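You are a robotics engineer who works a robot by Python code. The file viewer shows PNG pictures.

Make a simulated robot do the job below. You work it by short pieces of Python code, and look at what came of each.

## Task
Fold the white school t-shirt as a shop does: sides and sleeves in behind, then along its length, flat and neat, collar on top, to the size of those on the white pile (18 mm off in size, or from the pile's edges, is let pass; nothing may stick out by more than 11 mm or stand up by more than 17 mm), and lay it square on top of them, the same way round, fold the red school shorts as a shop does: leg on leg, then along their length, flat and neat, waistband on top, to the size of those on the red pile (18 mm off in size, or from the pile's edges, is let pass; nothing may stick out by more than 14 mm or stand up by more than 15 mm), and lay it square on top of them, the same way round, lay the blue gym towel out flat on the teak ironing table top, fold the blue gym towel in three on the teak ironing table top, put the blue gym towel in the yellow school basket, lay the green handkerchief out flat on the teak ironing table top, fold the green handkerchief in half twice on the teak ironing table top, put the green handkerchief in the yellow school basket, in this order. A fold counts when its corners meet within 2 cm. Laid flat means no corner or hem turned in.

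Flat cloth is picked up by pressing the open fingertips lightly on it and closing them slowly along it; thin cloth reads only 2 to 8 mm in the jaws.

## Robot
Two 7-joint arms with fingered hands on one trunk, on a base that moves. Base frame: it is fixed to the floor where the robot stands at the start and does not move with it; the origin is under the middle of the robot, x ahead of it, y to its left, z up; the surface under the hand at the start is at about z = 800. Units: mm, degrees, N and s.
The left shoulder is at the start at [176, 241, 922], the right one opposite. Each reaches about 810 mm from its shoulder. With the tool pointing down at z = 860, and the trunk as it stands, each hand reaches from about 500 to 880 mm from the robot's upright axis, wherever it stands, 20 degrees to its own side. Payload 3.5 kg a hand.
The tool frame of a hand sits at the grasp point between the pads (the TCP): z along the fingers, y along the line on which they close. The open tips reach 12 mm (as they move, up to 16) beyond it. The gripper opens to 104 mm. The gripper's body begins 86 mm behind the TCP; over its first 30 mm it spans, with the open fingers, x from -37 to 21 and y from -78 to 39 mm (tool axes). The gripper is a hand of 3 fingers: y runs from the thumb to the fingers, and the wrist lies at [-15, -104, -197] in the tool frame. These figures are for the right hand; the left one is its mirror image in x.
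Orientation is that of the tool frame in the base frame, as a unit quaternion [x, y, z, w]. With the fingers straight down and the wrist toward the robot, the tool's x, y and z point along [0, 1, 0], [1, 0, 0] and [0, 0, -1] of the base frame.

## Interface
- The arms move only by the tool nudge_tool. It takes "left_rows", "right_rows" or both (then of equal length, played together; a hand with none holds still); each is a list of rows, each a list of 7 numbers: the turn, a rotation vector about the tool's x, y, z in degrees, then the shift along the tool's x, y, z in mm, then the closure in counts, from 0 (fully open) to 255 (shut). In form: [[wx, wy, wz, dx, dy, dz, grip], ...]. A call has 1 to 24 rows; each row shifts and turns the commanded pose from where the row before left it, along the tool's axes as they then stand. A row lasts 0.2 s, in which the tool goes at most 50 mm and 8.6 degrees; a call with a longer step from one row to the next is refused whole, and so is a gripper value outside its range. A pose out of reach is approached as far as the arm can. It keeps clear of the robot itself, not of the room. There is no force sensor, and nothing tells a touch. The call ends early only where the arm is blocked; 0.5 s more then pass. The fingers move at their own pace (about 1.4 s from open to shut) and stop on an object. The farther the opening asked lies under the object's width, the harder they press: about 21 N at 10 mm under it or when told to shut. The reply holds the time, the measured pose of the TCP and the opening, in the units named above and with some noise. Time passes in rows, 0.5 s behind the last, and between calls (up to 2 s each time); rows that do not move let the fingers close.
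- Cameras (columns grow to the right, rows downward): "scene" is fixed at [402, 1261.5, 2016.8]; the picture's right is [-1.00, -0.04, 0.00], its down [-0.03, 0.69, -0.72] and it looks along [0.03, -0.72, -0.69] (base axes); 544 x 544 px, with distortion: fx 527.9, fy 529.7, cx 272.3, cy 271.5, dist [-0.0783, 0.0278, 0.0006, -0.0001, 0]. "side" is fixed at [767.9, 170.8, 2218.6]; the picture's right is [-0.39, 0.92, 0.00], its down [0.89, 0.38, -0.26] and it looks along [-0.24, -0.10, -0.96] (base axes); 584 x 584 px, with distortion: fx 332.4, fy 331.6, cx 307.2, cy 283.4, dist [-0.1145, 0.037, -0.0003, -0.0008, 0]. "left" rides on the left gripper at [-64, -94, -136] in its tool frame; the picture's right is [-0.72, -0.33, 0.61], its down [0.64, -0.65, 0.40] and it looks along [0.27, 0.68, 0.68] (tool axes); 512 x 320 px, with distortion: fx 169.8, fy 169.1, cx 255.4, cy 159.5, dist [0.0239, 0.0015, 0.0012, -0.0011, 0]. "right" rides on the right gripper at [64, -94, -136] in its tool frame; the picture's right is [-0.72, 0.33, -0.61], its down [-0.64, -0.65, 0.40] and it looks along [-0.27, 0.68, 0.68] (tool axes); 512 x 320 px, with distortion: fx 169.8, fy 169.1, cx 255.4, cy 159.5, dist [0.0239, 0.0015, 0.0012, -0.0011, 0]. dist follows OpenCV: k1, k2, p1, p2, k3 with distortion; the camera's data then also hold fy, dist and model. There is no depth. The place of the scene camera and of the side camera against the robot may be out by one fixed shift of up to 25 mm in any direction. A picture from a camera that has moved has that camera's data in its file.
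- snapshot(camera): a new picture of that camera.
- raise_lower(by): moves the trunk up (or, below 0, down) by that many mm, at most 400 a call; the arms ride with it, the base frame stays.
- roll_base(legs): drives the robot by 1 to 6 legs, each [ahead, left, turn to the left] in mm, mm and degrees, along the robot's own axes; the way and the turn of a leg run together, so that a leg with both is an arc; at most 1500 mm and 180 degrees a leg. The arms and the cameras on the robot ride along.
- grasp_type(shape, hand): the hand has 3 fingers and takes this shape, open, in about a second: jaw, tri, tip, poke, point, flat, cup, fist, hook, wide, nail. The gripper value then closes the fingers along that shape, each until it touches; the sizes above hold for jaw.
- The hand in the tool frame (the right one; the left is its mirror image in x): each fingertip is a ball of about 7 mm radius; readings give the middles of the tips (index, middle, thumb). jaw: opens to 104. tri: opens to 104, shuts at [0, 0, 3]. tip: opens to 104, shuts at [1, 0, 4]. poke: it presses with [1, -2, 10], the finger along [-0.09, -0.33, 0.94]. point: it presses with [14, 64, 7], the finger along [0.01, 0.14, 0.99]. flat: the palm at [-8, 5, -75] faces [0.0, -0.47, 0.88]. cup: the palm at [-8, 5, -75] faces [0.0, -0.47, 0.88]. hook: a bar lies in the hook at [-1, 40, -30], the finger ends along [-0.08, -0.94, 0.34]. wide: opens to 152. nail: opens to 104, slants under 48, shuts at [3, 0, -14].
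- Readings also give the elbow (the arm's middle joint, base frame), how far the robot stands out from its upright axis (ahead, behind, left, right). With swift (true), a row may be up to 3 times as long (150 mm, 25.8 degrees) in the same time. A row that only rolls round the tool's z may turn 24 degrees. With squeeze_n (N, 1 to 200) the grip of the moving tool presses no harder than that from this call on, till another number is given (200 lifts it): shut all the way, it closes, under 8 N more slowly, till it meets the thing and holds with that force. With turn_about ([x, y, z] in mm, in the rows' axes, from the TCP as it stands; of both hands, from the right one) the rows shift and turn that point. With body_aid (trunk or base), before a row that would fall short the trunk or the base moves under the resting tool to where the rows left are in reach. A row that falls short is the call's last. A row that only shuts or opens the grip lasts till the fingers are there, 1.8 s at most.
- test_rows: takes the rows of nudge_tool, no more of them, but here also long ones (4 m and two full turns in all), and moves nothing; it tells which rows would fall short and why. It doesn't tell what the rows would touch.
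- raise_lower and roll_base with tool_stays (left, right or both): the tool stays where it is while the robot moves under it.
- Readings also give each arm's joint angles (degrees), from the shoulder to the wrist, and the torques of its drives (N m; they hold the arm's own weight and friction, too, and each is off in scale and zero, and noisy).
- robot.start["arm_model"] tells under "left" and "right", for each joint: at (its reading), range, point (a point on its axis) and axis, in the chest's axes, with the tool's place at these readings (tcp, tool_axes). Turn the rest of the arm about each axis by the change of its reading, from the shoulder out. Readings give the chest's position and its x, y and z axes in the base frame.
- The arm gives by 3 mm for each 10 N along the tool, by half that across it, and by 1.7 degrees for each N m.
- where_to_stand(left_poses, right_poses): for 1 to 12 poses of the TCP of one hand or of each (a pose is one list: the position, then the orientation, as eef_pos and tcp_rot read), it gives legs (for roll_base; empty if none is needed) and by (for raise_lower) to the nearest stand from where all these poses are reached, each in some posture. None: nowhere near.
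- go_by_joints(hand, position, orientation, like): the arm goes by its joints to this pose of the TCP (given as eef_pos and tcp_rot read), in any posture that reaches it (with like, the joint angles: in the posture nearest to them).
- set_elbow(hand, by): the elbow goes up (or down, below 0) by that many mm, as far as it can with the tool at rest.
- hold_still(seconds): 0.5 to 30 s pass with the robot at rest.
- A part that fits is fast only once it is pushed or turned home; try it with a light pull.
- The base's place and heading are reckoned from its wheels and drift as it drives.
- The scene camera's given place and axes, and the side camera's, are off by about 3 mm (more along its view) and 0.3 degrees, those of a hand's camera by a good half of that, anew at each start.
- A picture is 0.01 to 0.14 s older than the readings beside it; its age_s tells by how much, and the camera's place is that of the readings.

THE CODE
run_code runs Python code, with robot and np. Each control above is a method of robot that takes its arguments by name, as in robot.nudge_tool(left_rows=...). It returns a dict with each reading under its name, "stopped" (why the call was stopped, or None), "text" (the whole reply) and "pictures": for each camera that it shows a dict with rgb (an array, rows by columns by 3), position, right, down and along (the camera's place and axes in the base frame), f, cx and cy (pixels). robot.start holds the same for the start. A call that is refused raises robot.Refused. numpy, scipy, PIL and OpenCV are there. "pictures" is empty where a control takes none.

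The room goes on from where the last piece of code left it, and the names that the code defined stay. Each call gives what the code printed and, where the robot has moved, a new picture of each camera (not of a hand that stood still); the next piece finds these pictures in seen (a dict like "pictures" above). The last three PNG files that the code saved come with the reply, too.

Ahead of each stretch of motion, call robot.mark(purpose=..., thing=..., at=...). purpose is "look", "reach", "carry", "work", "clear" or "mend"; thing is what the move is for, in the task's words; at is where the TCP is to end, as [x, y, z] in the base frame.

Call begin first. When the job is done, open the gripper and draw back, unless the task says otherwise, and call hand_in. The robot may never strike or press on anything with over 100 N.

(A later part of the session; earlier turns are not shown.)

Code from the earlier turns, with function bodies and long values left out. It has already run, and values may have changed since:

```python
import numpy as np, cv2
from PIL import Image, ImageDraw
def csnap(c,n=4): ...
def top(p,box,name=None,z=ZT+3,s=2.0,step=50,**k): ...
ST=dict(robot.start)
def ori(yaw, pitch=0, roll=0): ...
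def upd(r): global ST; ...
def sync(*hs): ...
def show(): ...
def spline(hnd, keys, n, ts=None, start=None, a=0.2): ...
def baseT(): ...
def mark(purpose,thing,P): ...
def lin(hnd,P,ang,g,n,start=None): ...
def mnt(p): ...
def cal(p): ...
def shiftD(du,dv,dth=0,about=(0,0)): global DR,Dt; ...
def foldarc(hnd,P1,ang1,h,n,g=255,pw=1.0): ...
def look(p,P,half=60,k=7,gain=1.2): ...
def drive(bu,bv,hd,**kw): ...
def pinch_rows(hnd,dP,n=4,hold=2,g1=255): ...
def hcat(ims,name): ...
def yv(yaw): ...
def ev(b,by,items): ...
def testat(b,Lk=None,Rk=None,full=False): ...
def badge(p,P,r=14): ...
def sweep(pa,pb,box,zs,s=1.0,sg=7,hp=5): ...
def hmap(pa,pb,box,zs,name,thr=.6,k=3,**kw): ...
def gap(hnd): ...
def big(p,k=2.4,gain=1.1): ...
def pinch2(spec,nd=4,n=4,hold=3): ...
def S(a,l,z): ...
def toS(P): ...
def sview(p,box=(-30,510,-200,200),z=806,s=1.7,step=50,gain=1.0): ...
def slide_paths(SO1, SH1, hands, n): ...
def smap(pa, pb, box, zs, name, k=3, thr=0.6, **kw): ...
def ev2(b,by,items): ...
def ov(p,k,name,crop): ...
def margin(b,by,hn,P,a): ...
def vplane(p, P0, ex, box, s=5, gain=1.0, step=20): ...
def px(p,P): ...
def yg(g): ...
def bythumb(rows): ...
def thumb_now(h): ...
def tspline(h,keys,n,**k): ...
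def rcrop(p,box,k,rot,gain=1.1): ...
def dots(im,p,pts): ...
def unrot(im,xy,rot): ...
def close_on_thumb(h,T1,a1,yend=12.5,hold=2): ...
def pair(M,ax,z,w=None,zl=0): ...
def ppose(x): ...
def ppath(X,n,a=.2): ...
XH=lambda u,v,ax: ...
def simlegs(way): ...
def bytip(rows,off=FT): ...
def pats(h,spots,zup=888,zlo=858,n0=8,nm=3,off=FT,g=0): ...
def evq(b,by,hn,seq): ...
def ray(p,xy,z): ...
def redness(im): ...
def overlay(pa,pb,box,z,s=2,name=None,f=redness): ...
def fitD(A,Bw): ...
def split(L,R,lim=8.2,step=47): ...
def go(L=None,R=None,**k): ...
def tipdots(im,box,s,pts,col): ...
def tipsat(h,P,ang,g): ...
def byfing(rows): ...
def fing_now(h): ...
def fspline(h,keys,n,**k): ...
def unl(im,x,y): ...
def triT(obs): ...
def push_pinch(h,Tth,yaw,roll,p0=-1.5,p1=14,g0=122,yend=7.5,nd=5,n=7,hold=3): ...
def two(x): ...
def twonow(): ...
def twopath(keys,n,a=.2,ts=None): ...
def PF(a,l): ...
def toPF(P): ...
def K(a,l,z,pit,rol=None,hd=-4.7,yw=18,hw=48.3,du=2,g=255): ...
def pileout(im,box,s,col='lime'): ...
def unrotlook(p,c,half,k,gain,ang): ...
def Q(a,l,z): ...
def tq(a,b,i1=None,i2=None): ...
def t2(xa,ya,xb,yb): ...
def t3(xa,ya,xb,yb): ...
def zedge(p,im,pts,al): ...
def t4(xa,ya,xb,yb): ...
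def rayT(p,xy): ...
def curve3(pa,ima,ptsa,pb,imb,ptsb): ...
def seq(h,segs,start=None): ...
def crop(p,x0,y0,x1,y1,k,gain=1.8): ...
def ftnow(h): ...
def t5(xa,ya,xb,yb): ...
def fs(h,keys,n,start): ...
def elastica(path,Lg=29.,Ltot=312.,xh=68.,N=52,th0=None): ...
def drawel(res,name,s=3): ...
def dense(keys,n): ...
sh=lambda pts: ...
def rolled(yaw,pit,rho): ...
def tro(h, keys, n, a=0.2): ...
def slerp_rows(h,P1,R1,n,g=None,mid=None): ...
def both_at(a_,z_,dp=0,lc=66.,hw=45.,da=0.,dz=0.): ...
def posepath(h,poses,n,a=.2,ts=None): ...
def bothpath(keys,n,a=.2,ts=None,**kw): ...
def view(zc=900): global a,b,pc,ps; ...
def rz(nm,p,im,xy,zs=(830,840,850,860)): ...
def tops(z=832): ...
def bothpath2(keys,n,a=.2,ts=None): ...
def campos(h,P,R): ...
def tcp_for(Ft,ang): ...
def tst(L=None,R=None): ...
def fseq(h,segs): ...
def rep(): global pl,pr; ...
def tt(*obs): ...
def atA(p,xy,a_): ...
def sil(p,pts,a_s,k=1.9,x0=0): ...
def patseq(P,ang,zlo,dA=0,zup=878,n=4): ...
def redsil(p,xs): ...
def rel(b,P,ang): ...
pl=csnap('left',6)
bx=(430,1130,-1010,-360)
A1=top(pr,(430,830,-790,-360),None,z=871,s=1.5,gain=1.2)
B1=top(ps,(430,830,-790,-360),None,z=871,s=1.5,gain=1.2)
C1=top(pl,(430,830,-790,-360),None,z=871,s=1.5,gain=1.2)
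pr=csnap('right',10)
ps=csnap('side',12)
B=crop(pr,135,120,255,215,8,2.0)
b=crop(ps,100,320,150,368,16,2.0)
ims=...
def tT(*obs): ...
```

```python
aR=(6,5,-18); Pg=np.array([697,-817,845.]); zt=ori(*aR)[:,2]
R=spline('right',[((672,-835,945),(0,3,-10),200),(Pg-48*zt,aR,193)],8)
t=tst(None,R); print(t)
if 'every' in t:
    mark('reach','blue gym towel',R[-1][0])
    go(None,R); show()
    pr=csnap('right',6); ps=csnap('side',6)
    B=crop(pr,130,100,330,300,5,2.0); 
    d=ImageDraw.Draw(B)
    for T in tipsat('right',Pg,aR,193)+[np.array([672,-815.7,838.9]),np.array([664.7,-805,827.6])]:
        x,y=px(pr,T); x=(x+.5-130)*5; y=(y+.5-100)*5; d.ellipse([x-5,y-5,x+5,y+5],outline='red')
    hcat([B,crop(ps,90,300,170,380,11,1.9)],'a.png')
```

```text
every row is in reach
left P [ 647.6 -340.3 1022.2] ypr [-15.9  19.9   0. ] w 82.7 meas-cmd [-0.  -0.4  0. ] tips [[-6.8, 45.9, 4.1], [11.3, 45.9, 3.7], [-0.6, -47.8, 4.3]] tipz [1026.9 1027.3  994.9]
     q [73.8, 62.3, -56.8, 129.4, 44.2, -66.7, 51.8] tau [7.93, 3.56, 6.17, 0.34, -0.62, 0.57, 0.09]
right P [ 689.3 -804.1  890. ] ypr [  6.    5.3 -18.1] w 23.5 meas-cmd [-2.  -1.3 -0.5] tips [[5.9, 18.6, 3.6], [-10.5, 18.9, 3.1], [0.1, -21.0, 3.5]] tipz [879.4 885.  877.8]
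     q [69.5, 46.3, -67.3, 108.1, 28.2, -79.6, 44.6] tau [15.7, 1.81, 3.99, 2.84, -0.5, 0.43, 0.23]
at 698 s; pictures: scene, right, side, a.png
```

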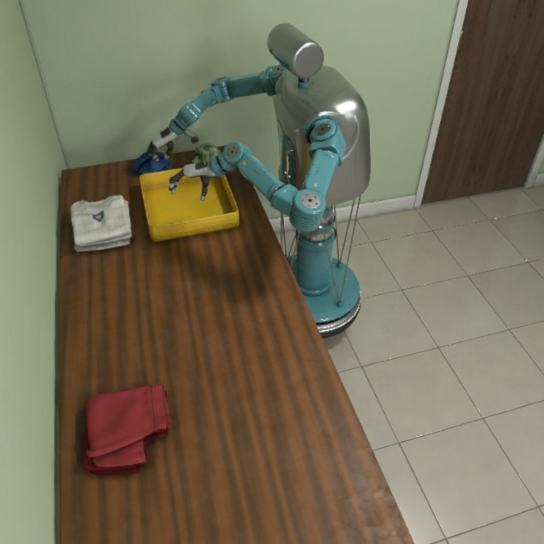

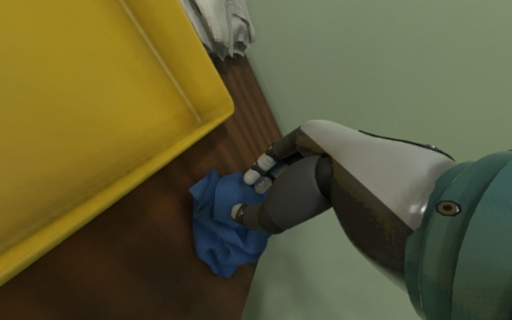

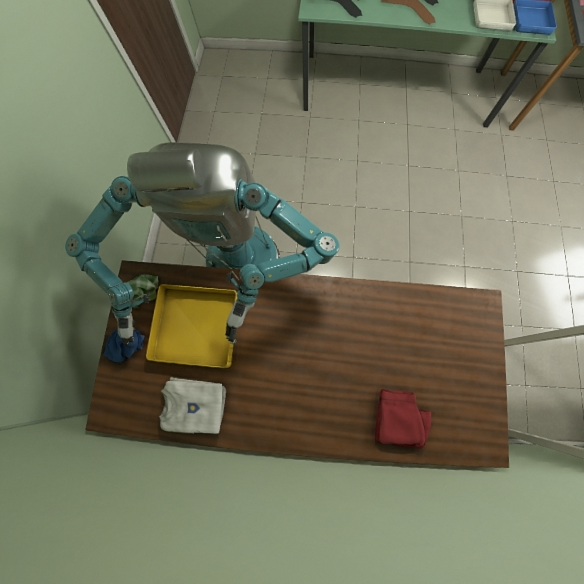

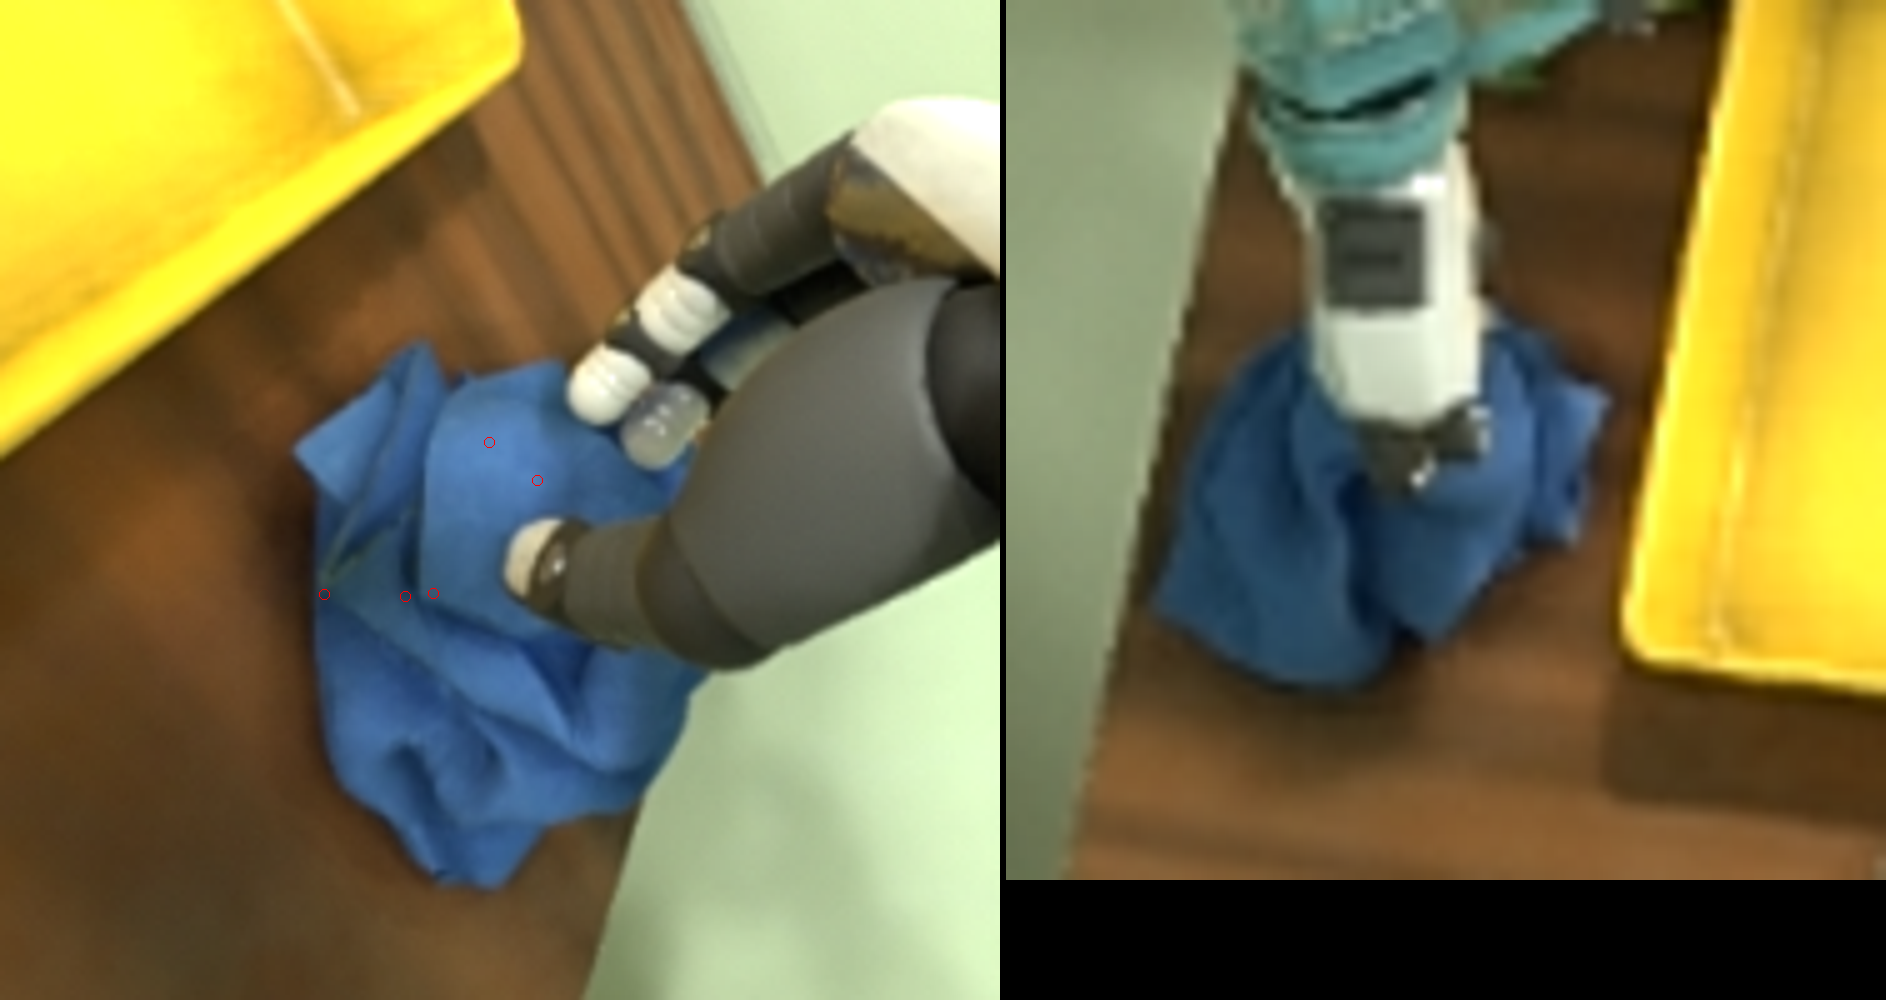

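```python
pr=csnap('right',14)
im=pr['rgb'][155:245,180:260].astype(float)
g_=im[...,2]; g_=np.clip((g_-20)/(g_.max()-20),0,1)**.7*255
G=Image.fromarray(g_.astype(np.uint8)).resize((80*11,90*11),Image.LANCZOS).convert('RGB')
hcat([crop(pr,180,155,260,245,11,2.3),G],'a.png')
```

```text
at 698 s; pictures: a.png
```

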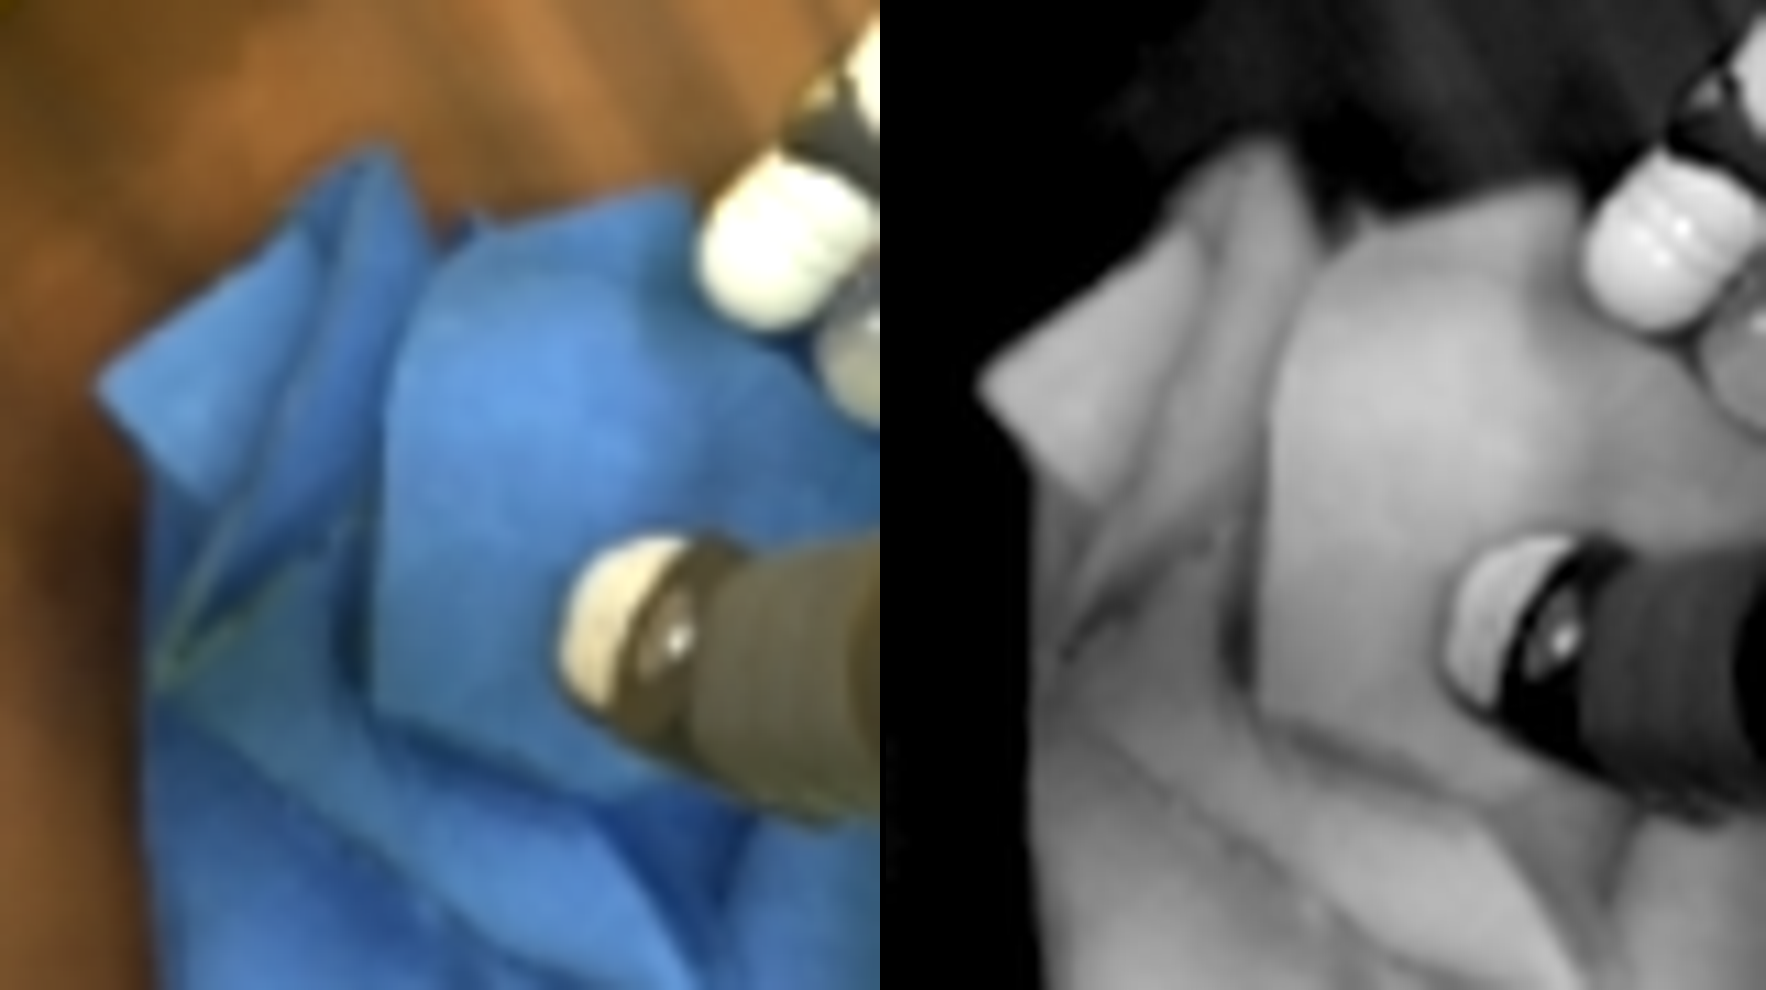

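```python
Pg=np.array([699,-818,844.])
_,R=pinch2({'right':(Pg,aR,193,(0,0,0))},nd=4,n=4,hold=2)
mark('reach','blue gym towel',Pg)
go(None,R); print(gap('right') if callable(gap) else '',ST['right_width'])
R=spline('right',[((695,-822,935),(4,8,-8),255)],6)
mark('carry','blue gym towel',R[-1][0])
go(None,R); show()
pr=csnap('right',6); ps=csnap('side',6); pl=csnap('left',4)
hcat([crop(pr,130,100,330,320,4,2.0),crop(ps,80,290,180,390,8,1.9)],'a.png')
```

```text
14.8 8.4
left P [ 647.6 -340.3 1022.3] ypr [-15.9  19.9   0. ] w 82.7 meas-cmd [-0.  -0.4  0.1] tips [[-6.8, 45.9, 4.1], [11.3, 45.9, 3.7], [-0.6, -47.8, 4.3]] tipz [1027.  1027.4  995. ]
     q [73.9, 62.3, -56.8, 129.5, 44.4, -66.7, 51.7] tau [8.37, 2.99, 6.4, 0.31, -0.62, 0.45, 0.08]
right P [ 693.1 -824.   934.2] ypr [ 4.1  8.3 -8.1] w 0.3 meas-cmd [-1.9 -2.  -0.8] tips [[9.4, 3.6, 3.4], [-11.1, 1.8, 0.9], [0.0, 4.2, -1.0]] tipz [923.1 928.1 928.8]
     q [71.8, 54.1, -62.5, 110.4, 38.8, -72.5, 45.7] tau [15.06, 1.94, 4.21, 1.97, -0.46, 0.55, 0.17]
at 703 s; pictures: scene, right, side, a.png
```

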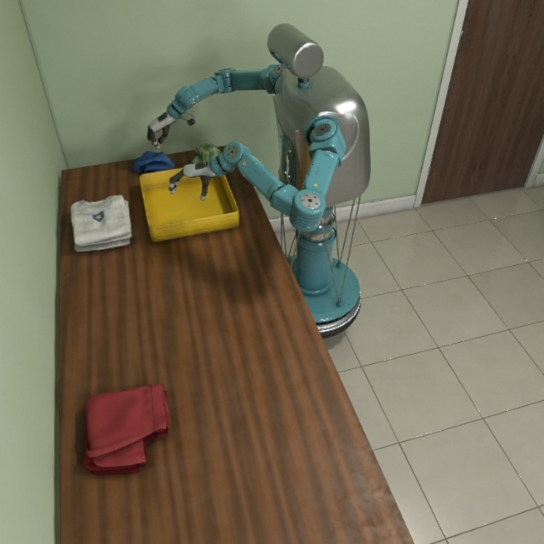

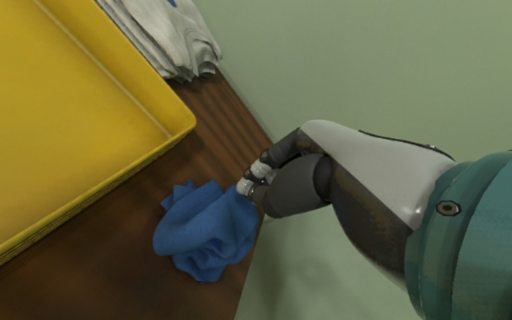

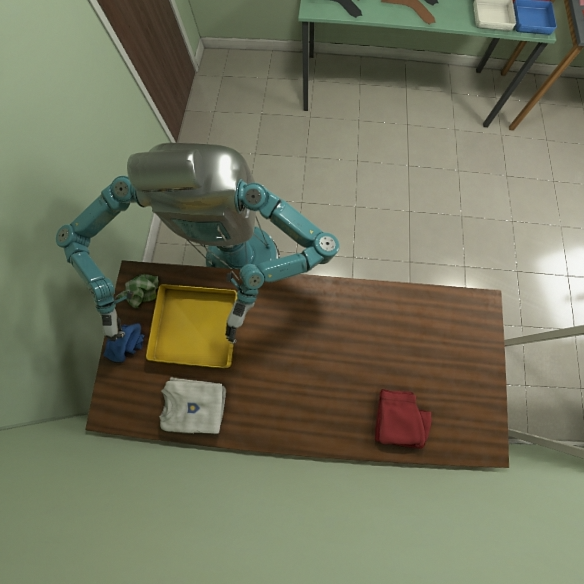

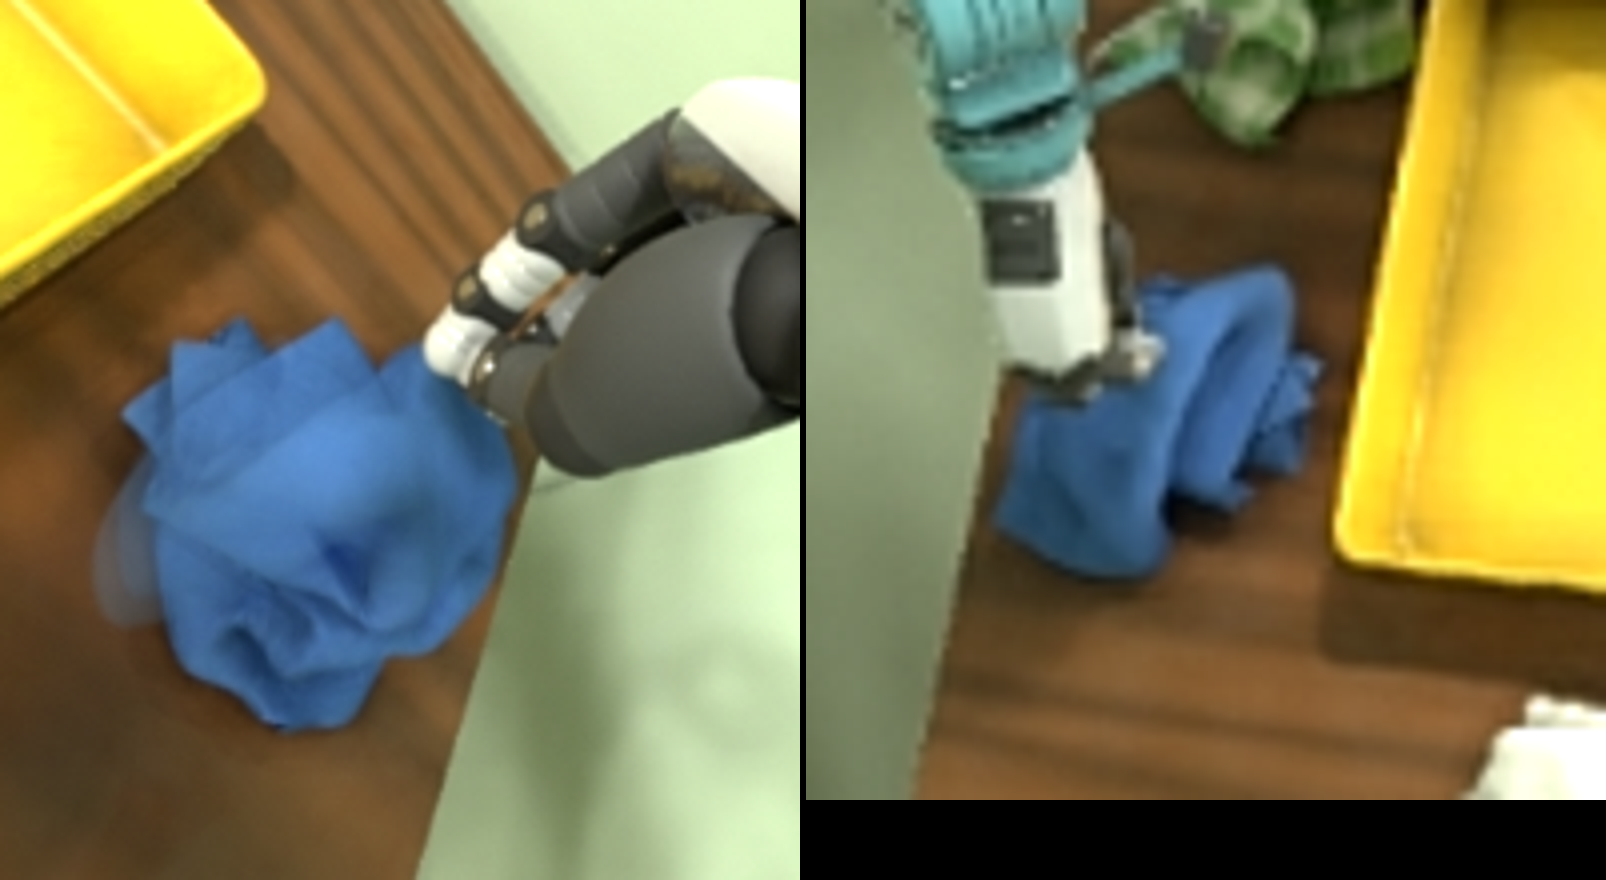

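```python
r=upd(robot.hold_still(seconds=.5))
pr=csnap('right',10); ps=csnap('side',10); pc=csnap('scene',8)
B=crop(pr,140,165,275,295,7,2.1); b=crop(ps,100,315,150,370,16,2.0); hcat([B,b],'a.png')
ims=[top(pr,(610,840,-970,-750),None,z=z,s=3,gain=1.9) for z in (825,)]+[top(ps,(610,840,-970,-750),None,z=825,s=3,gain=2)]
hcat(ims+[crop(pc,125,125,185,185,11,1.6)],'b.png')
```

```text
(picture shrunk)
at 704 s; pictures: scene, side, a.png, b.png
```

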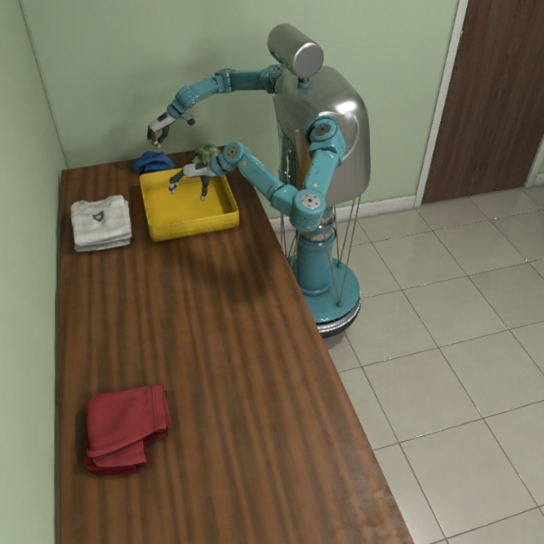

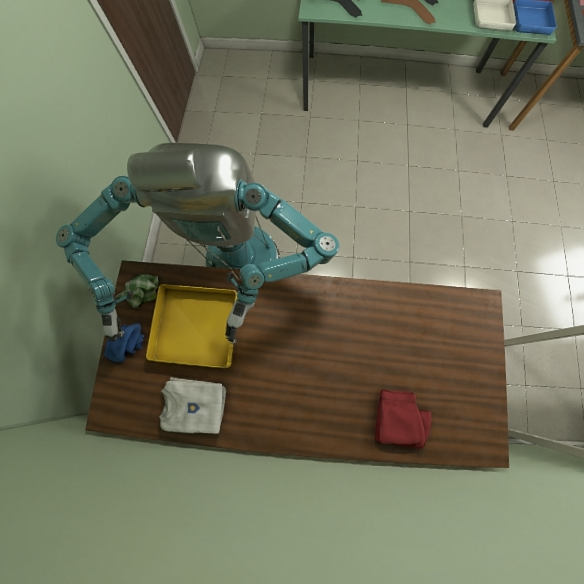

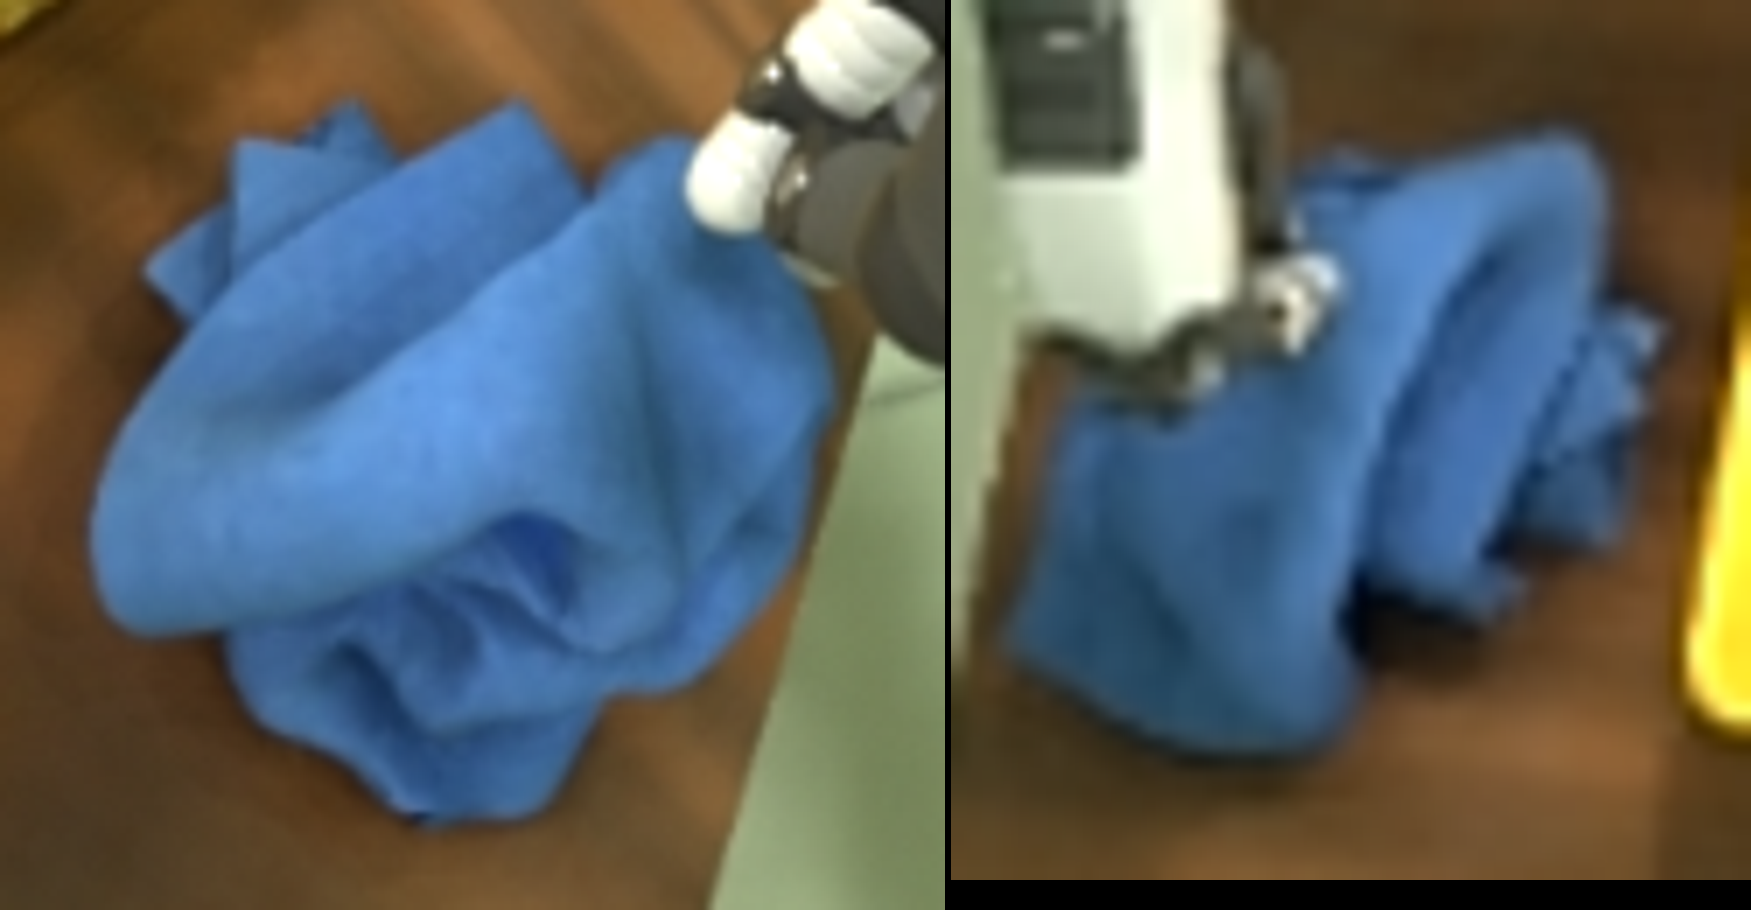

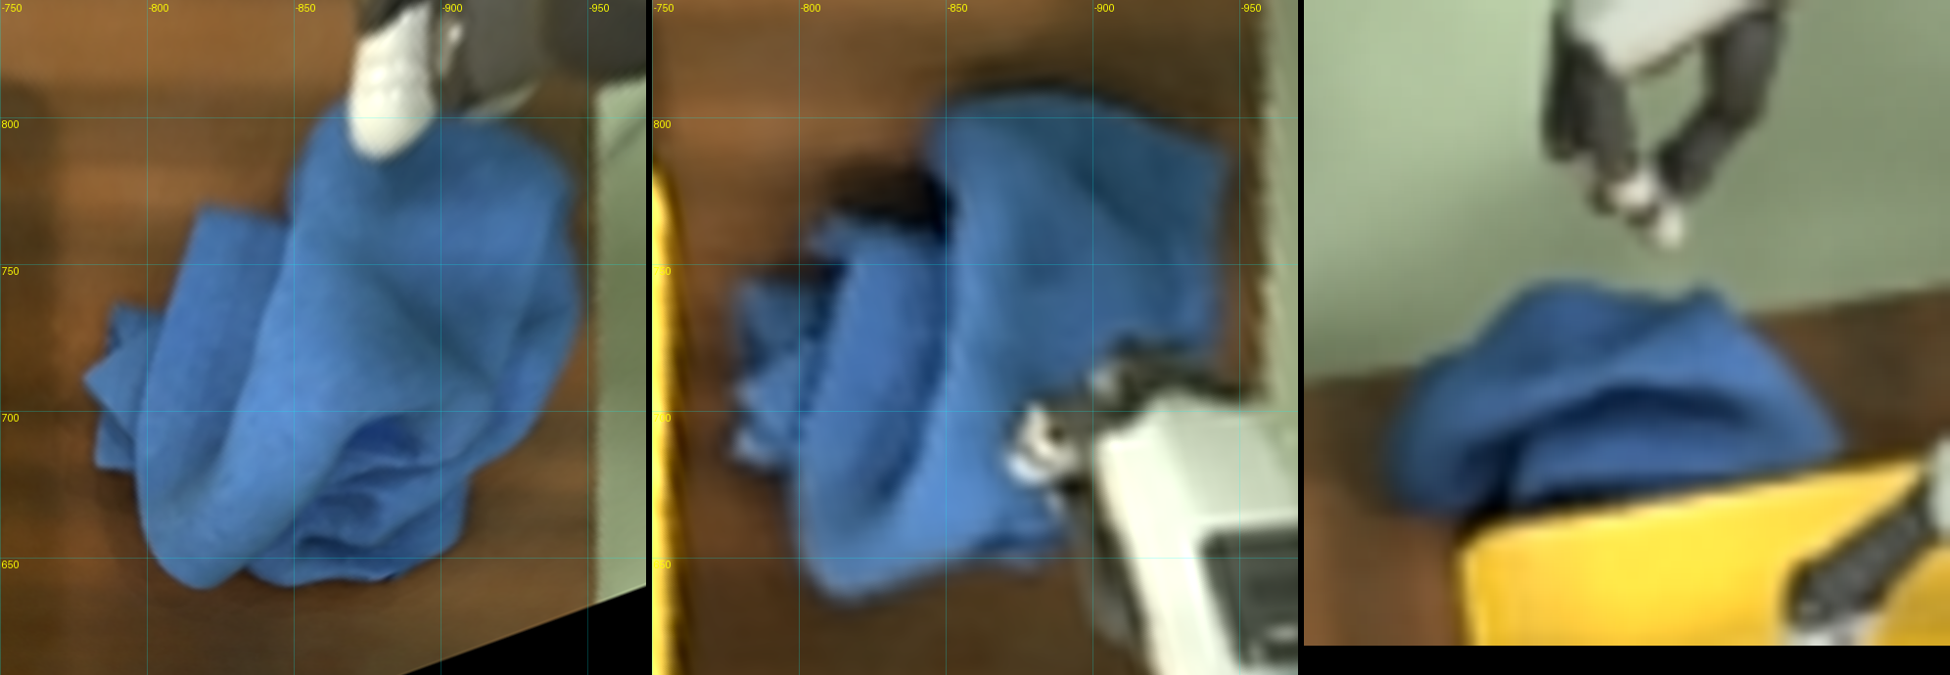

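```python
print(tT((pr,B,110,590),(ps,b,1575-951,140)), tT((pr,B,530,515),(pc,crop(pc,125,125,185,185,11,1.6),1710-1304,292)))
aR=(52,3,0); Pg=np.array([712,-849,836.])
R=seq('right',[([((708,-846,925),(38,5,0),95),((712,-849,900),aR,95)],8),([(Pg,aR,95)],4)])
R+=[(Pg,ori(*aR),g) for g in (130,165,200,235,255,255,255,255,255)]
t=tst(None,R); print(t)
if 'every' in t:
    mark('reach','blue gym towel',Pg)
    go(None,R); print(gap('right'),ST['right_width'],ST['right_fingertips'])
    R=spline('right',[((705,-850,960),(40,8,0),255)],7)
    mark('carry','blue gym towel',R[-1][0])
    go(None,R); upd(robot.hold_still(seconds=.5)); show(); print(ST['stands out'])
    pr=csnap('right',4); ps=csnap('side',4); pl=csnap('left',4); pc=csnap('scene',4)
    hcat([crop(pr,130,100,330,320,3,2.0),crop(ps,70,290,170,390,7,1.9),crop(pc,115,95,205,185,7,1.6)],'a.png')
```

```text
([638.9, -810.6, 831.8], [1.6, 1.6]) ([673.9, -850.1, 881.1], [9.4, 9.4])
every row is in reach
24.7 15.1 [[5.4, 14.6, 4.2], [-10.2, 14.1, 4.2], [-0.4, -10.1, 1.5]]
left P [ 647.6 -340.4 1022.2] ypr [-15.9  19.9   0. ] w 82.7 meas-cmd [-0.  -0.5  0. ] tips [[-6.8, 45.9, 4.1], [11.3, 45.9, 3.7], [-0.6, -47.8, 4.3]] tipz [1026.9 1027.3  994.9]
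     q [73.8, 62.3, -56.9, 129.4, 44.2, -66.6, 51.8] tau [8.67, 2.84, 6.15, 0.52, -0.61, 0.47, 0.07]
right P [ 704.9 -851.3  960.7] ypr [40.   8.   0.1] w 13.2 meas-cmd [-0.1 -1.3  0.7] tips [[5.4, 14.6, 4.2], [-10.2, 14.1, 4.2], [-0.3, -8.9, 1.5]] tipz [951.6 951.5 951. ]
     q [74.8, 58.5, -57.2, 87.9, 90.5, -57.4, -19.3] tau [16.78, 2.17, 4.42, 1.87, 0.17, 0.92, 0.16]
[649.0, 240.0, 567.0, 556.0]
at 711 s; pictures: scene, right, side, a.png
```

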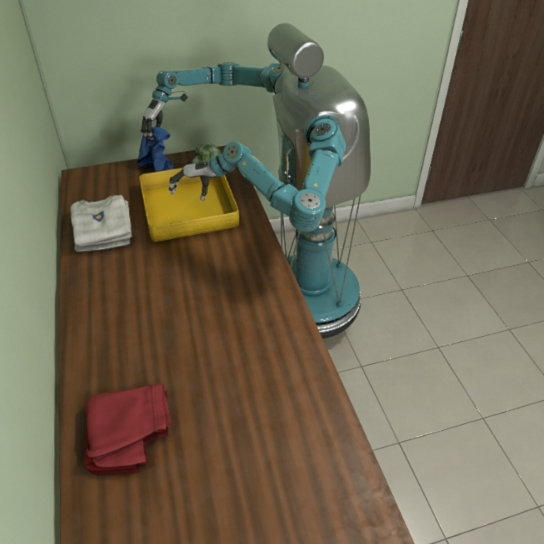

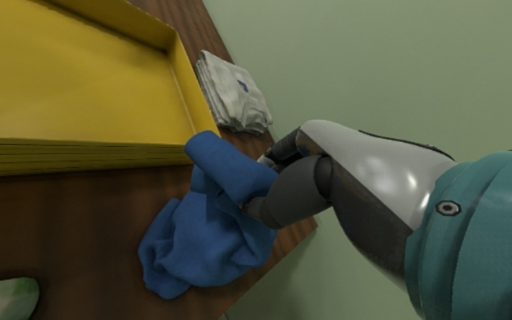

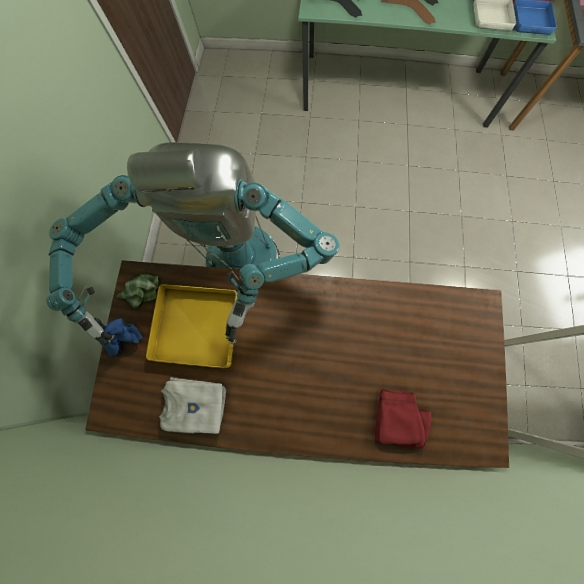

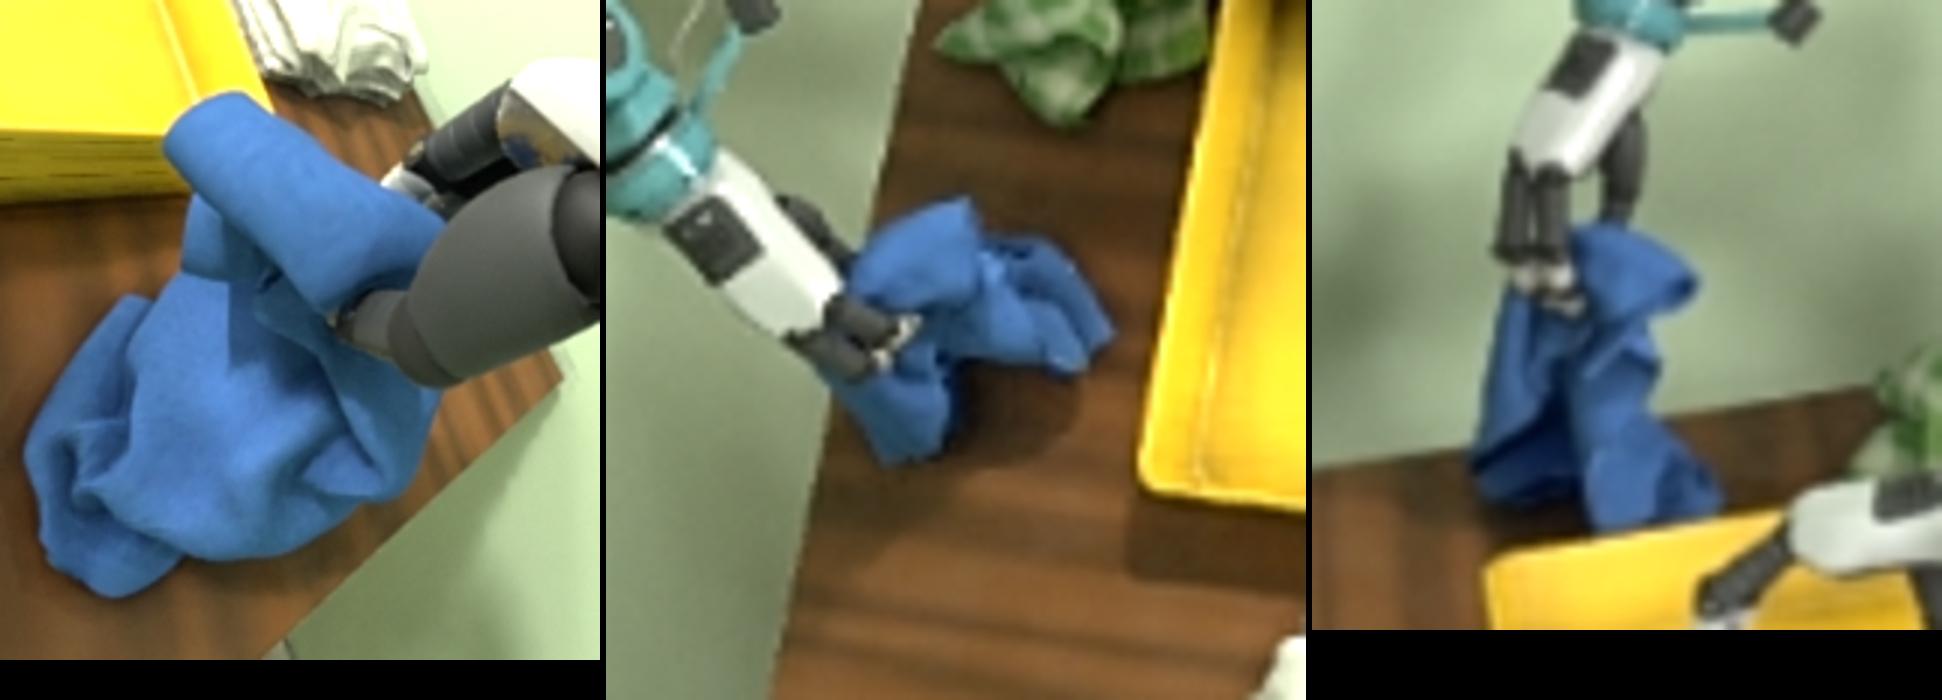

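```python
mark('carry','blue gym towel',(690,-845,1250))
r=upd(robot.raise_lower(by=150)); sync(); print(r['stopped'],ST['trunk travel left (down, up)'])
R=spline('right',[((675,-835,1245),(22,25,0),255)],7)
t=tst(None,R); print(t)
if 'every' in t:
    go(None,R); upd(robot.hold_still(seconds=.5)); show(); print(ST['stands out'],ST['chest position'])
    pr=csnap('right',4); ps=csnap('side',4); pl=csnap('left',4); pc=csnap('scene',4)
    hcat([crop(pc,85,20,215,200,5,1.6),big(pl,2,1.6)],'a.png')
```

```text
None [-404.0, 350.0]
every row is in reach
left P [ 647.  -338.9 1170.7] ypr [-16.1  19.9   0. ] w 82.7 meas-cmd [-1.1  1.6  0. ] tips [[-6.8, 45.9, 4.1], [11.3, 45.9, 3.7], [-0.6, -47.8, 4.3]] tipz [1175.4 1175.8 1143.4]
     q [54.5, 50.0, -38.5, 120.4, 42.2, -72.6, 37.4] tau [9.39, 3.62, 6.24, 1.22, -0.46, 0.61, 0.08]
right P [ 675.6 -834.6 1245.2] ypr [21.8 25.   0.3] w 13.1 meas-cmd [0.6 0.4 0.2] tips [[5.0, 15.2, 4.2], [-10.2, 14.1, 4.2], [-2.6, -9.1, 1.4]] tipz [1240.8 1240.3 1233.1]
     q [57.6, 53.5, -26.1, 105.2, 63.7, -65.7, 11.2] tau [15.46, 3.11, 3.73, 2.2, -0.13, 1.24, 0.18]
[613.0, 240.0, 536.0, 552.0] [254.6, -478.4, 1310.9]
at 716 s; pictures: scene, right, left, side, a.png
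```

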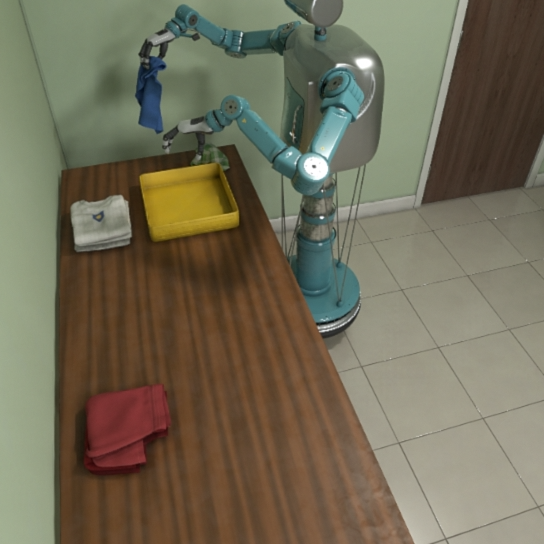

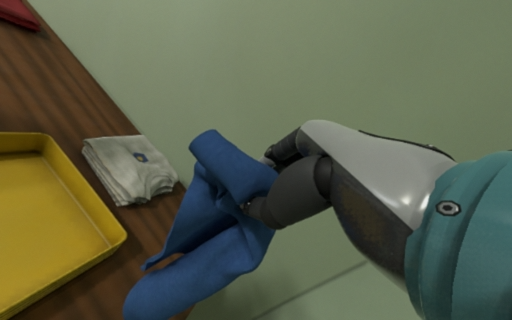

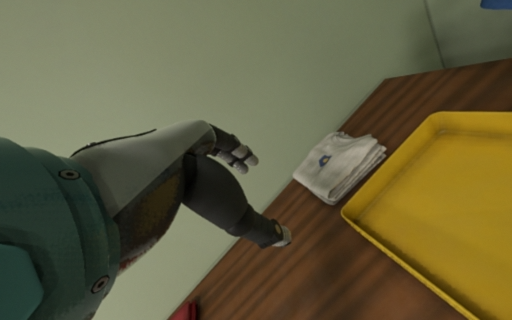

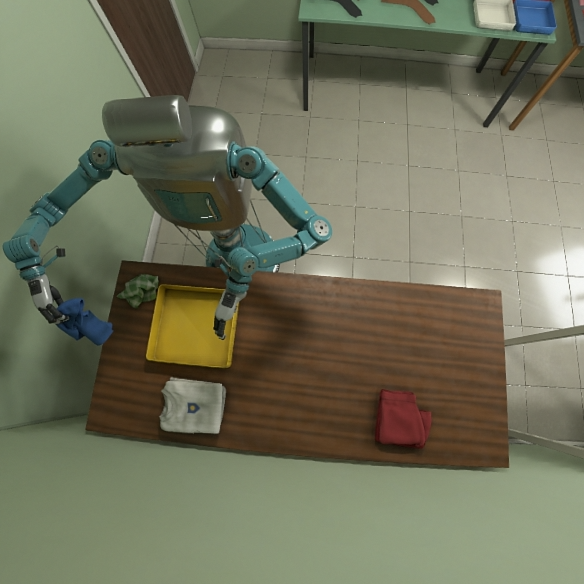

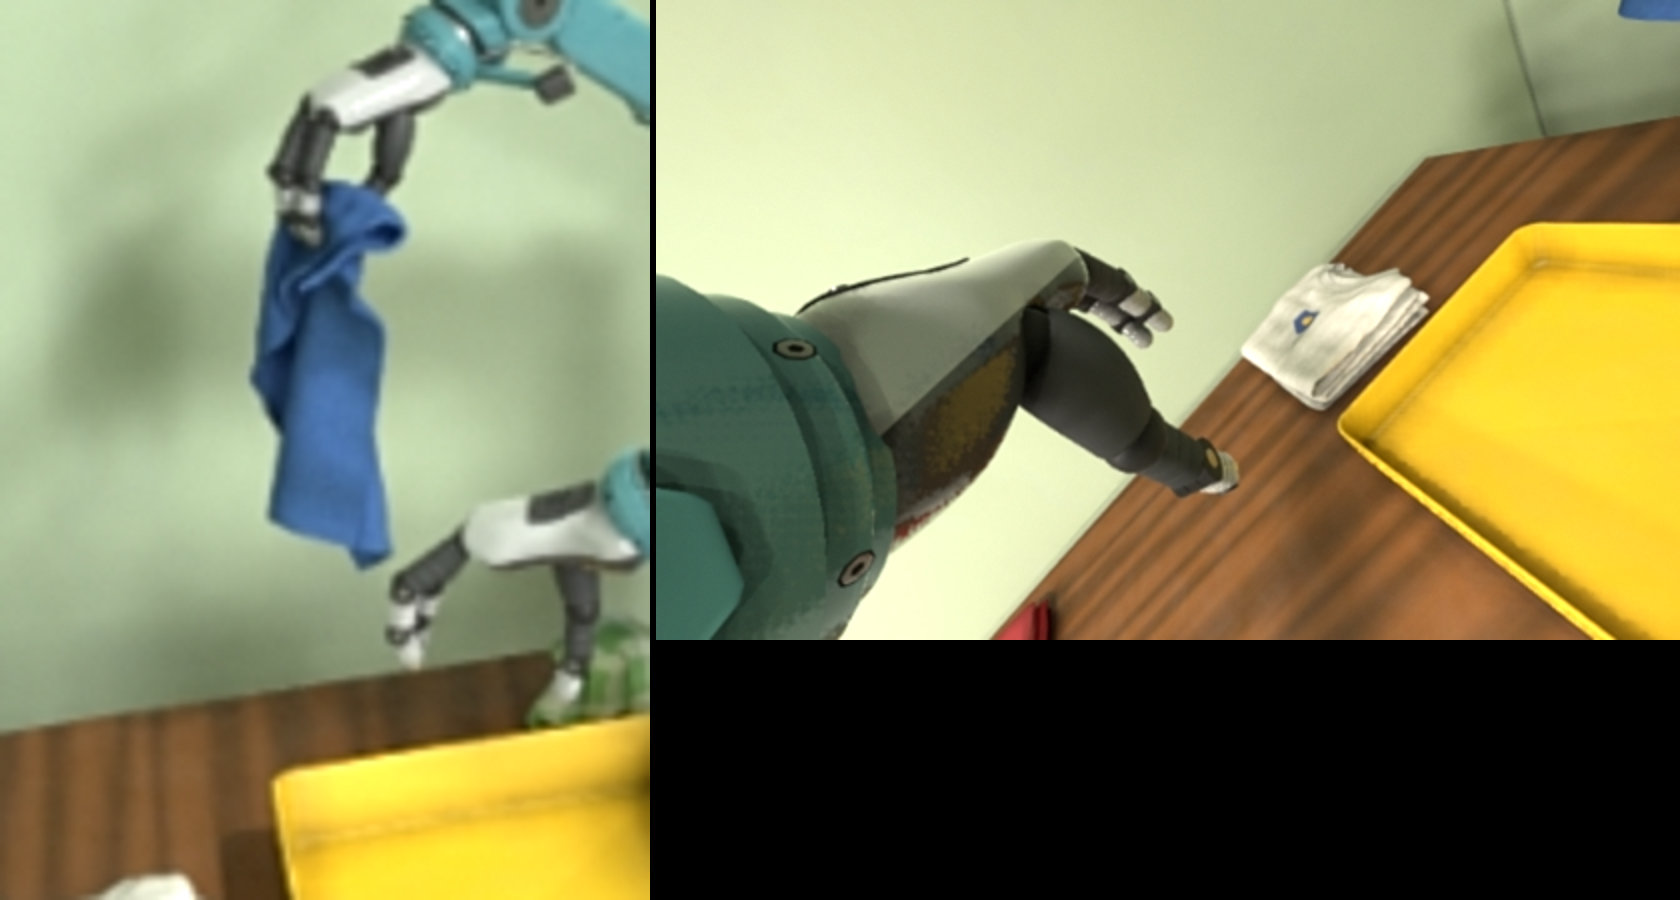

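```python
Bw=(100,-70,0)
for by in (380,):
  for yaw in (-30,0,30,60):
    for roll in (-70,-90,-115):
        ev2(Bw,by,[('left',(640,-100,980),(yaw,0,roll))])
        print('   ',yaw,roll)
for yaw in (30,0,-30,-60): ev2(Bw,380,[('right',(640,-60,1050),(yaw,0,90))])
ev2(Bw,380,[('left',(640,-50,1380),(0,30,-30)),('right',(640,-110,1250),(22,25,0))])
```

```text
(100, -70, 0) 380  | l e7 q[61, 0, -75, 11, 153, -63, -33]
    -30 -70
(100, -70, 0) 380  | l e34 q[49, 5, -49, 27, 140, -63, -25]
    -30 -90
(100, -70, 0) 380  | l e61 q[58, 6, -120, 28, 54, 70, 142]
    -30 -115
(100, -70, 0) 380  | l e0 q[45, 23, -69, 72, 108, -7, 19]
    0 -70
(100, -70, 0) 380  | l e0 q[30, 8, -38, 54, 139, -31, -27]
    0 -90
(100, -70, 0) 380  | l e12 q[39, -9, -1, 11, 133, -66, -43]
    0 -115
(100, -70, 0) 380  | l e0 q[12, -2, -28, 87, -12, -26, 94]
    30 -70
(100, -70, 0) 380  | l e0 q[38, 17, -80, 74, 110, 41, 29]
    30 -90
(100, -70, 0) 380  | l e0 q[22, -20, 6, 34, 149, -52, -69]
    30 -115
(100, -70, 0) 380  | l e0 q[10, -17, -32, 78, -71, -48, 144]
    60 -70
(100, -70, 0) 380  | l e0 q[9, -21, -24, 64, 63, 38, 14]
    60 -90
(100, -70, 0) 380  | l e9 q[35, -21, -72, 14, 89, 77, 64]
    60 -115
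(100, -70, 0) 380  | r e8 q[61, 2, -69, 11, 162, -74, -26]
(100, -70, 0) 380  | r e0 q[33, 20, -46, 74, 135, -20, -9]
(100, -70, 0) 380  | r e0 q[48, 26, -86, 91, 128, 47, 18]
(100, -70, 0) 380  | r e0 q[4, -21, -24, 84, -97, -32, 168]
(100, -70, 0) 380  | l e0 q[105, 27, -75, 105, 44, -78, 100] | r e0 q[95, 33, -82, 108, 45, -64, 63]
at 716 s; pictures: none, as the robot has not moved
```

```python
PR,aR=rel(Bw,(650,-150,1255),(22,25,0)); PL,aL=rel(Bw,(610,130,1040),(5,5,-55))
L=spline('left',[(PL,aL,60)],11); R=spline('right',[(PR,aR,255)],11)
t=tst(L,R); print(t)
if 'every' in t:
    mark('carry','blue gym towel',(650,-150,1255))
    go(L,R)
    r=drive(*Bw); print(r['stopped']); upd(robot.hold_still(seconds=1)); show()
    pr=csnap('right',4); ps=csnap('side',4); pl=csnap('left',4); pc=csnap('scene',4)
    hcat([look(pc,(650,-150,1100),75,6,1.6),look(ps,(650,-150,1100),50,9,1.8)],'a.png')
    hcat([big(pl,1.9,1.7),big(pr,1.9,1.7)],'b.png')
```

```text
every row is in reach
base [106.4 -71.4  -0.3] t 722.8
None
left P [ 612.7  133.9 1040.8] ypr [  4.9   5.2 -55.1] w 82.7 meas-cmd [-0.   0.3  0. ] tips [[-6.8, 45.9, 4.1], [11.3, 45.9, 3.7], [-0.6, -47.8, 4.3]] tipz [1039.4 1024.8 1029.3]
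     q [17.5, 51.6, -24.0, 107.5, 67.2, -31.9, 49.1] tau [6.79, 7.11, 5.66, 3.65, 0.05, 0.81, 0.02]
right P [ 651.8 -144.  1256.5] ypr [21.9 24.7  0.2] w 13.1 meas-cmd [0.  0.4 0.1] tips [[5.0, 15.2, 4.2], [-10.2, 14.1, 4.2], [-2.4, -9.2, 0.9]] tipz [1252.1 1251.6 1244.8]
     q [69.5, 26.1, -43.1, 113.3, 36.6, -84.1, 37.8] tau [18.33, -0.19, 3.36, 2.16, -0.46, 0.98, 0.22]
at 724 s; pictures: scene, right, left, side, a.png, b.png
```

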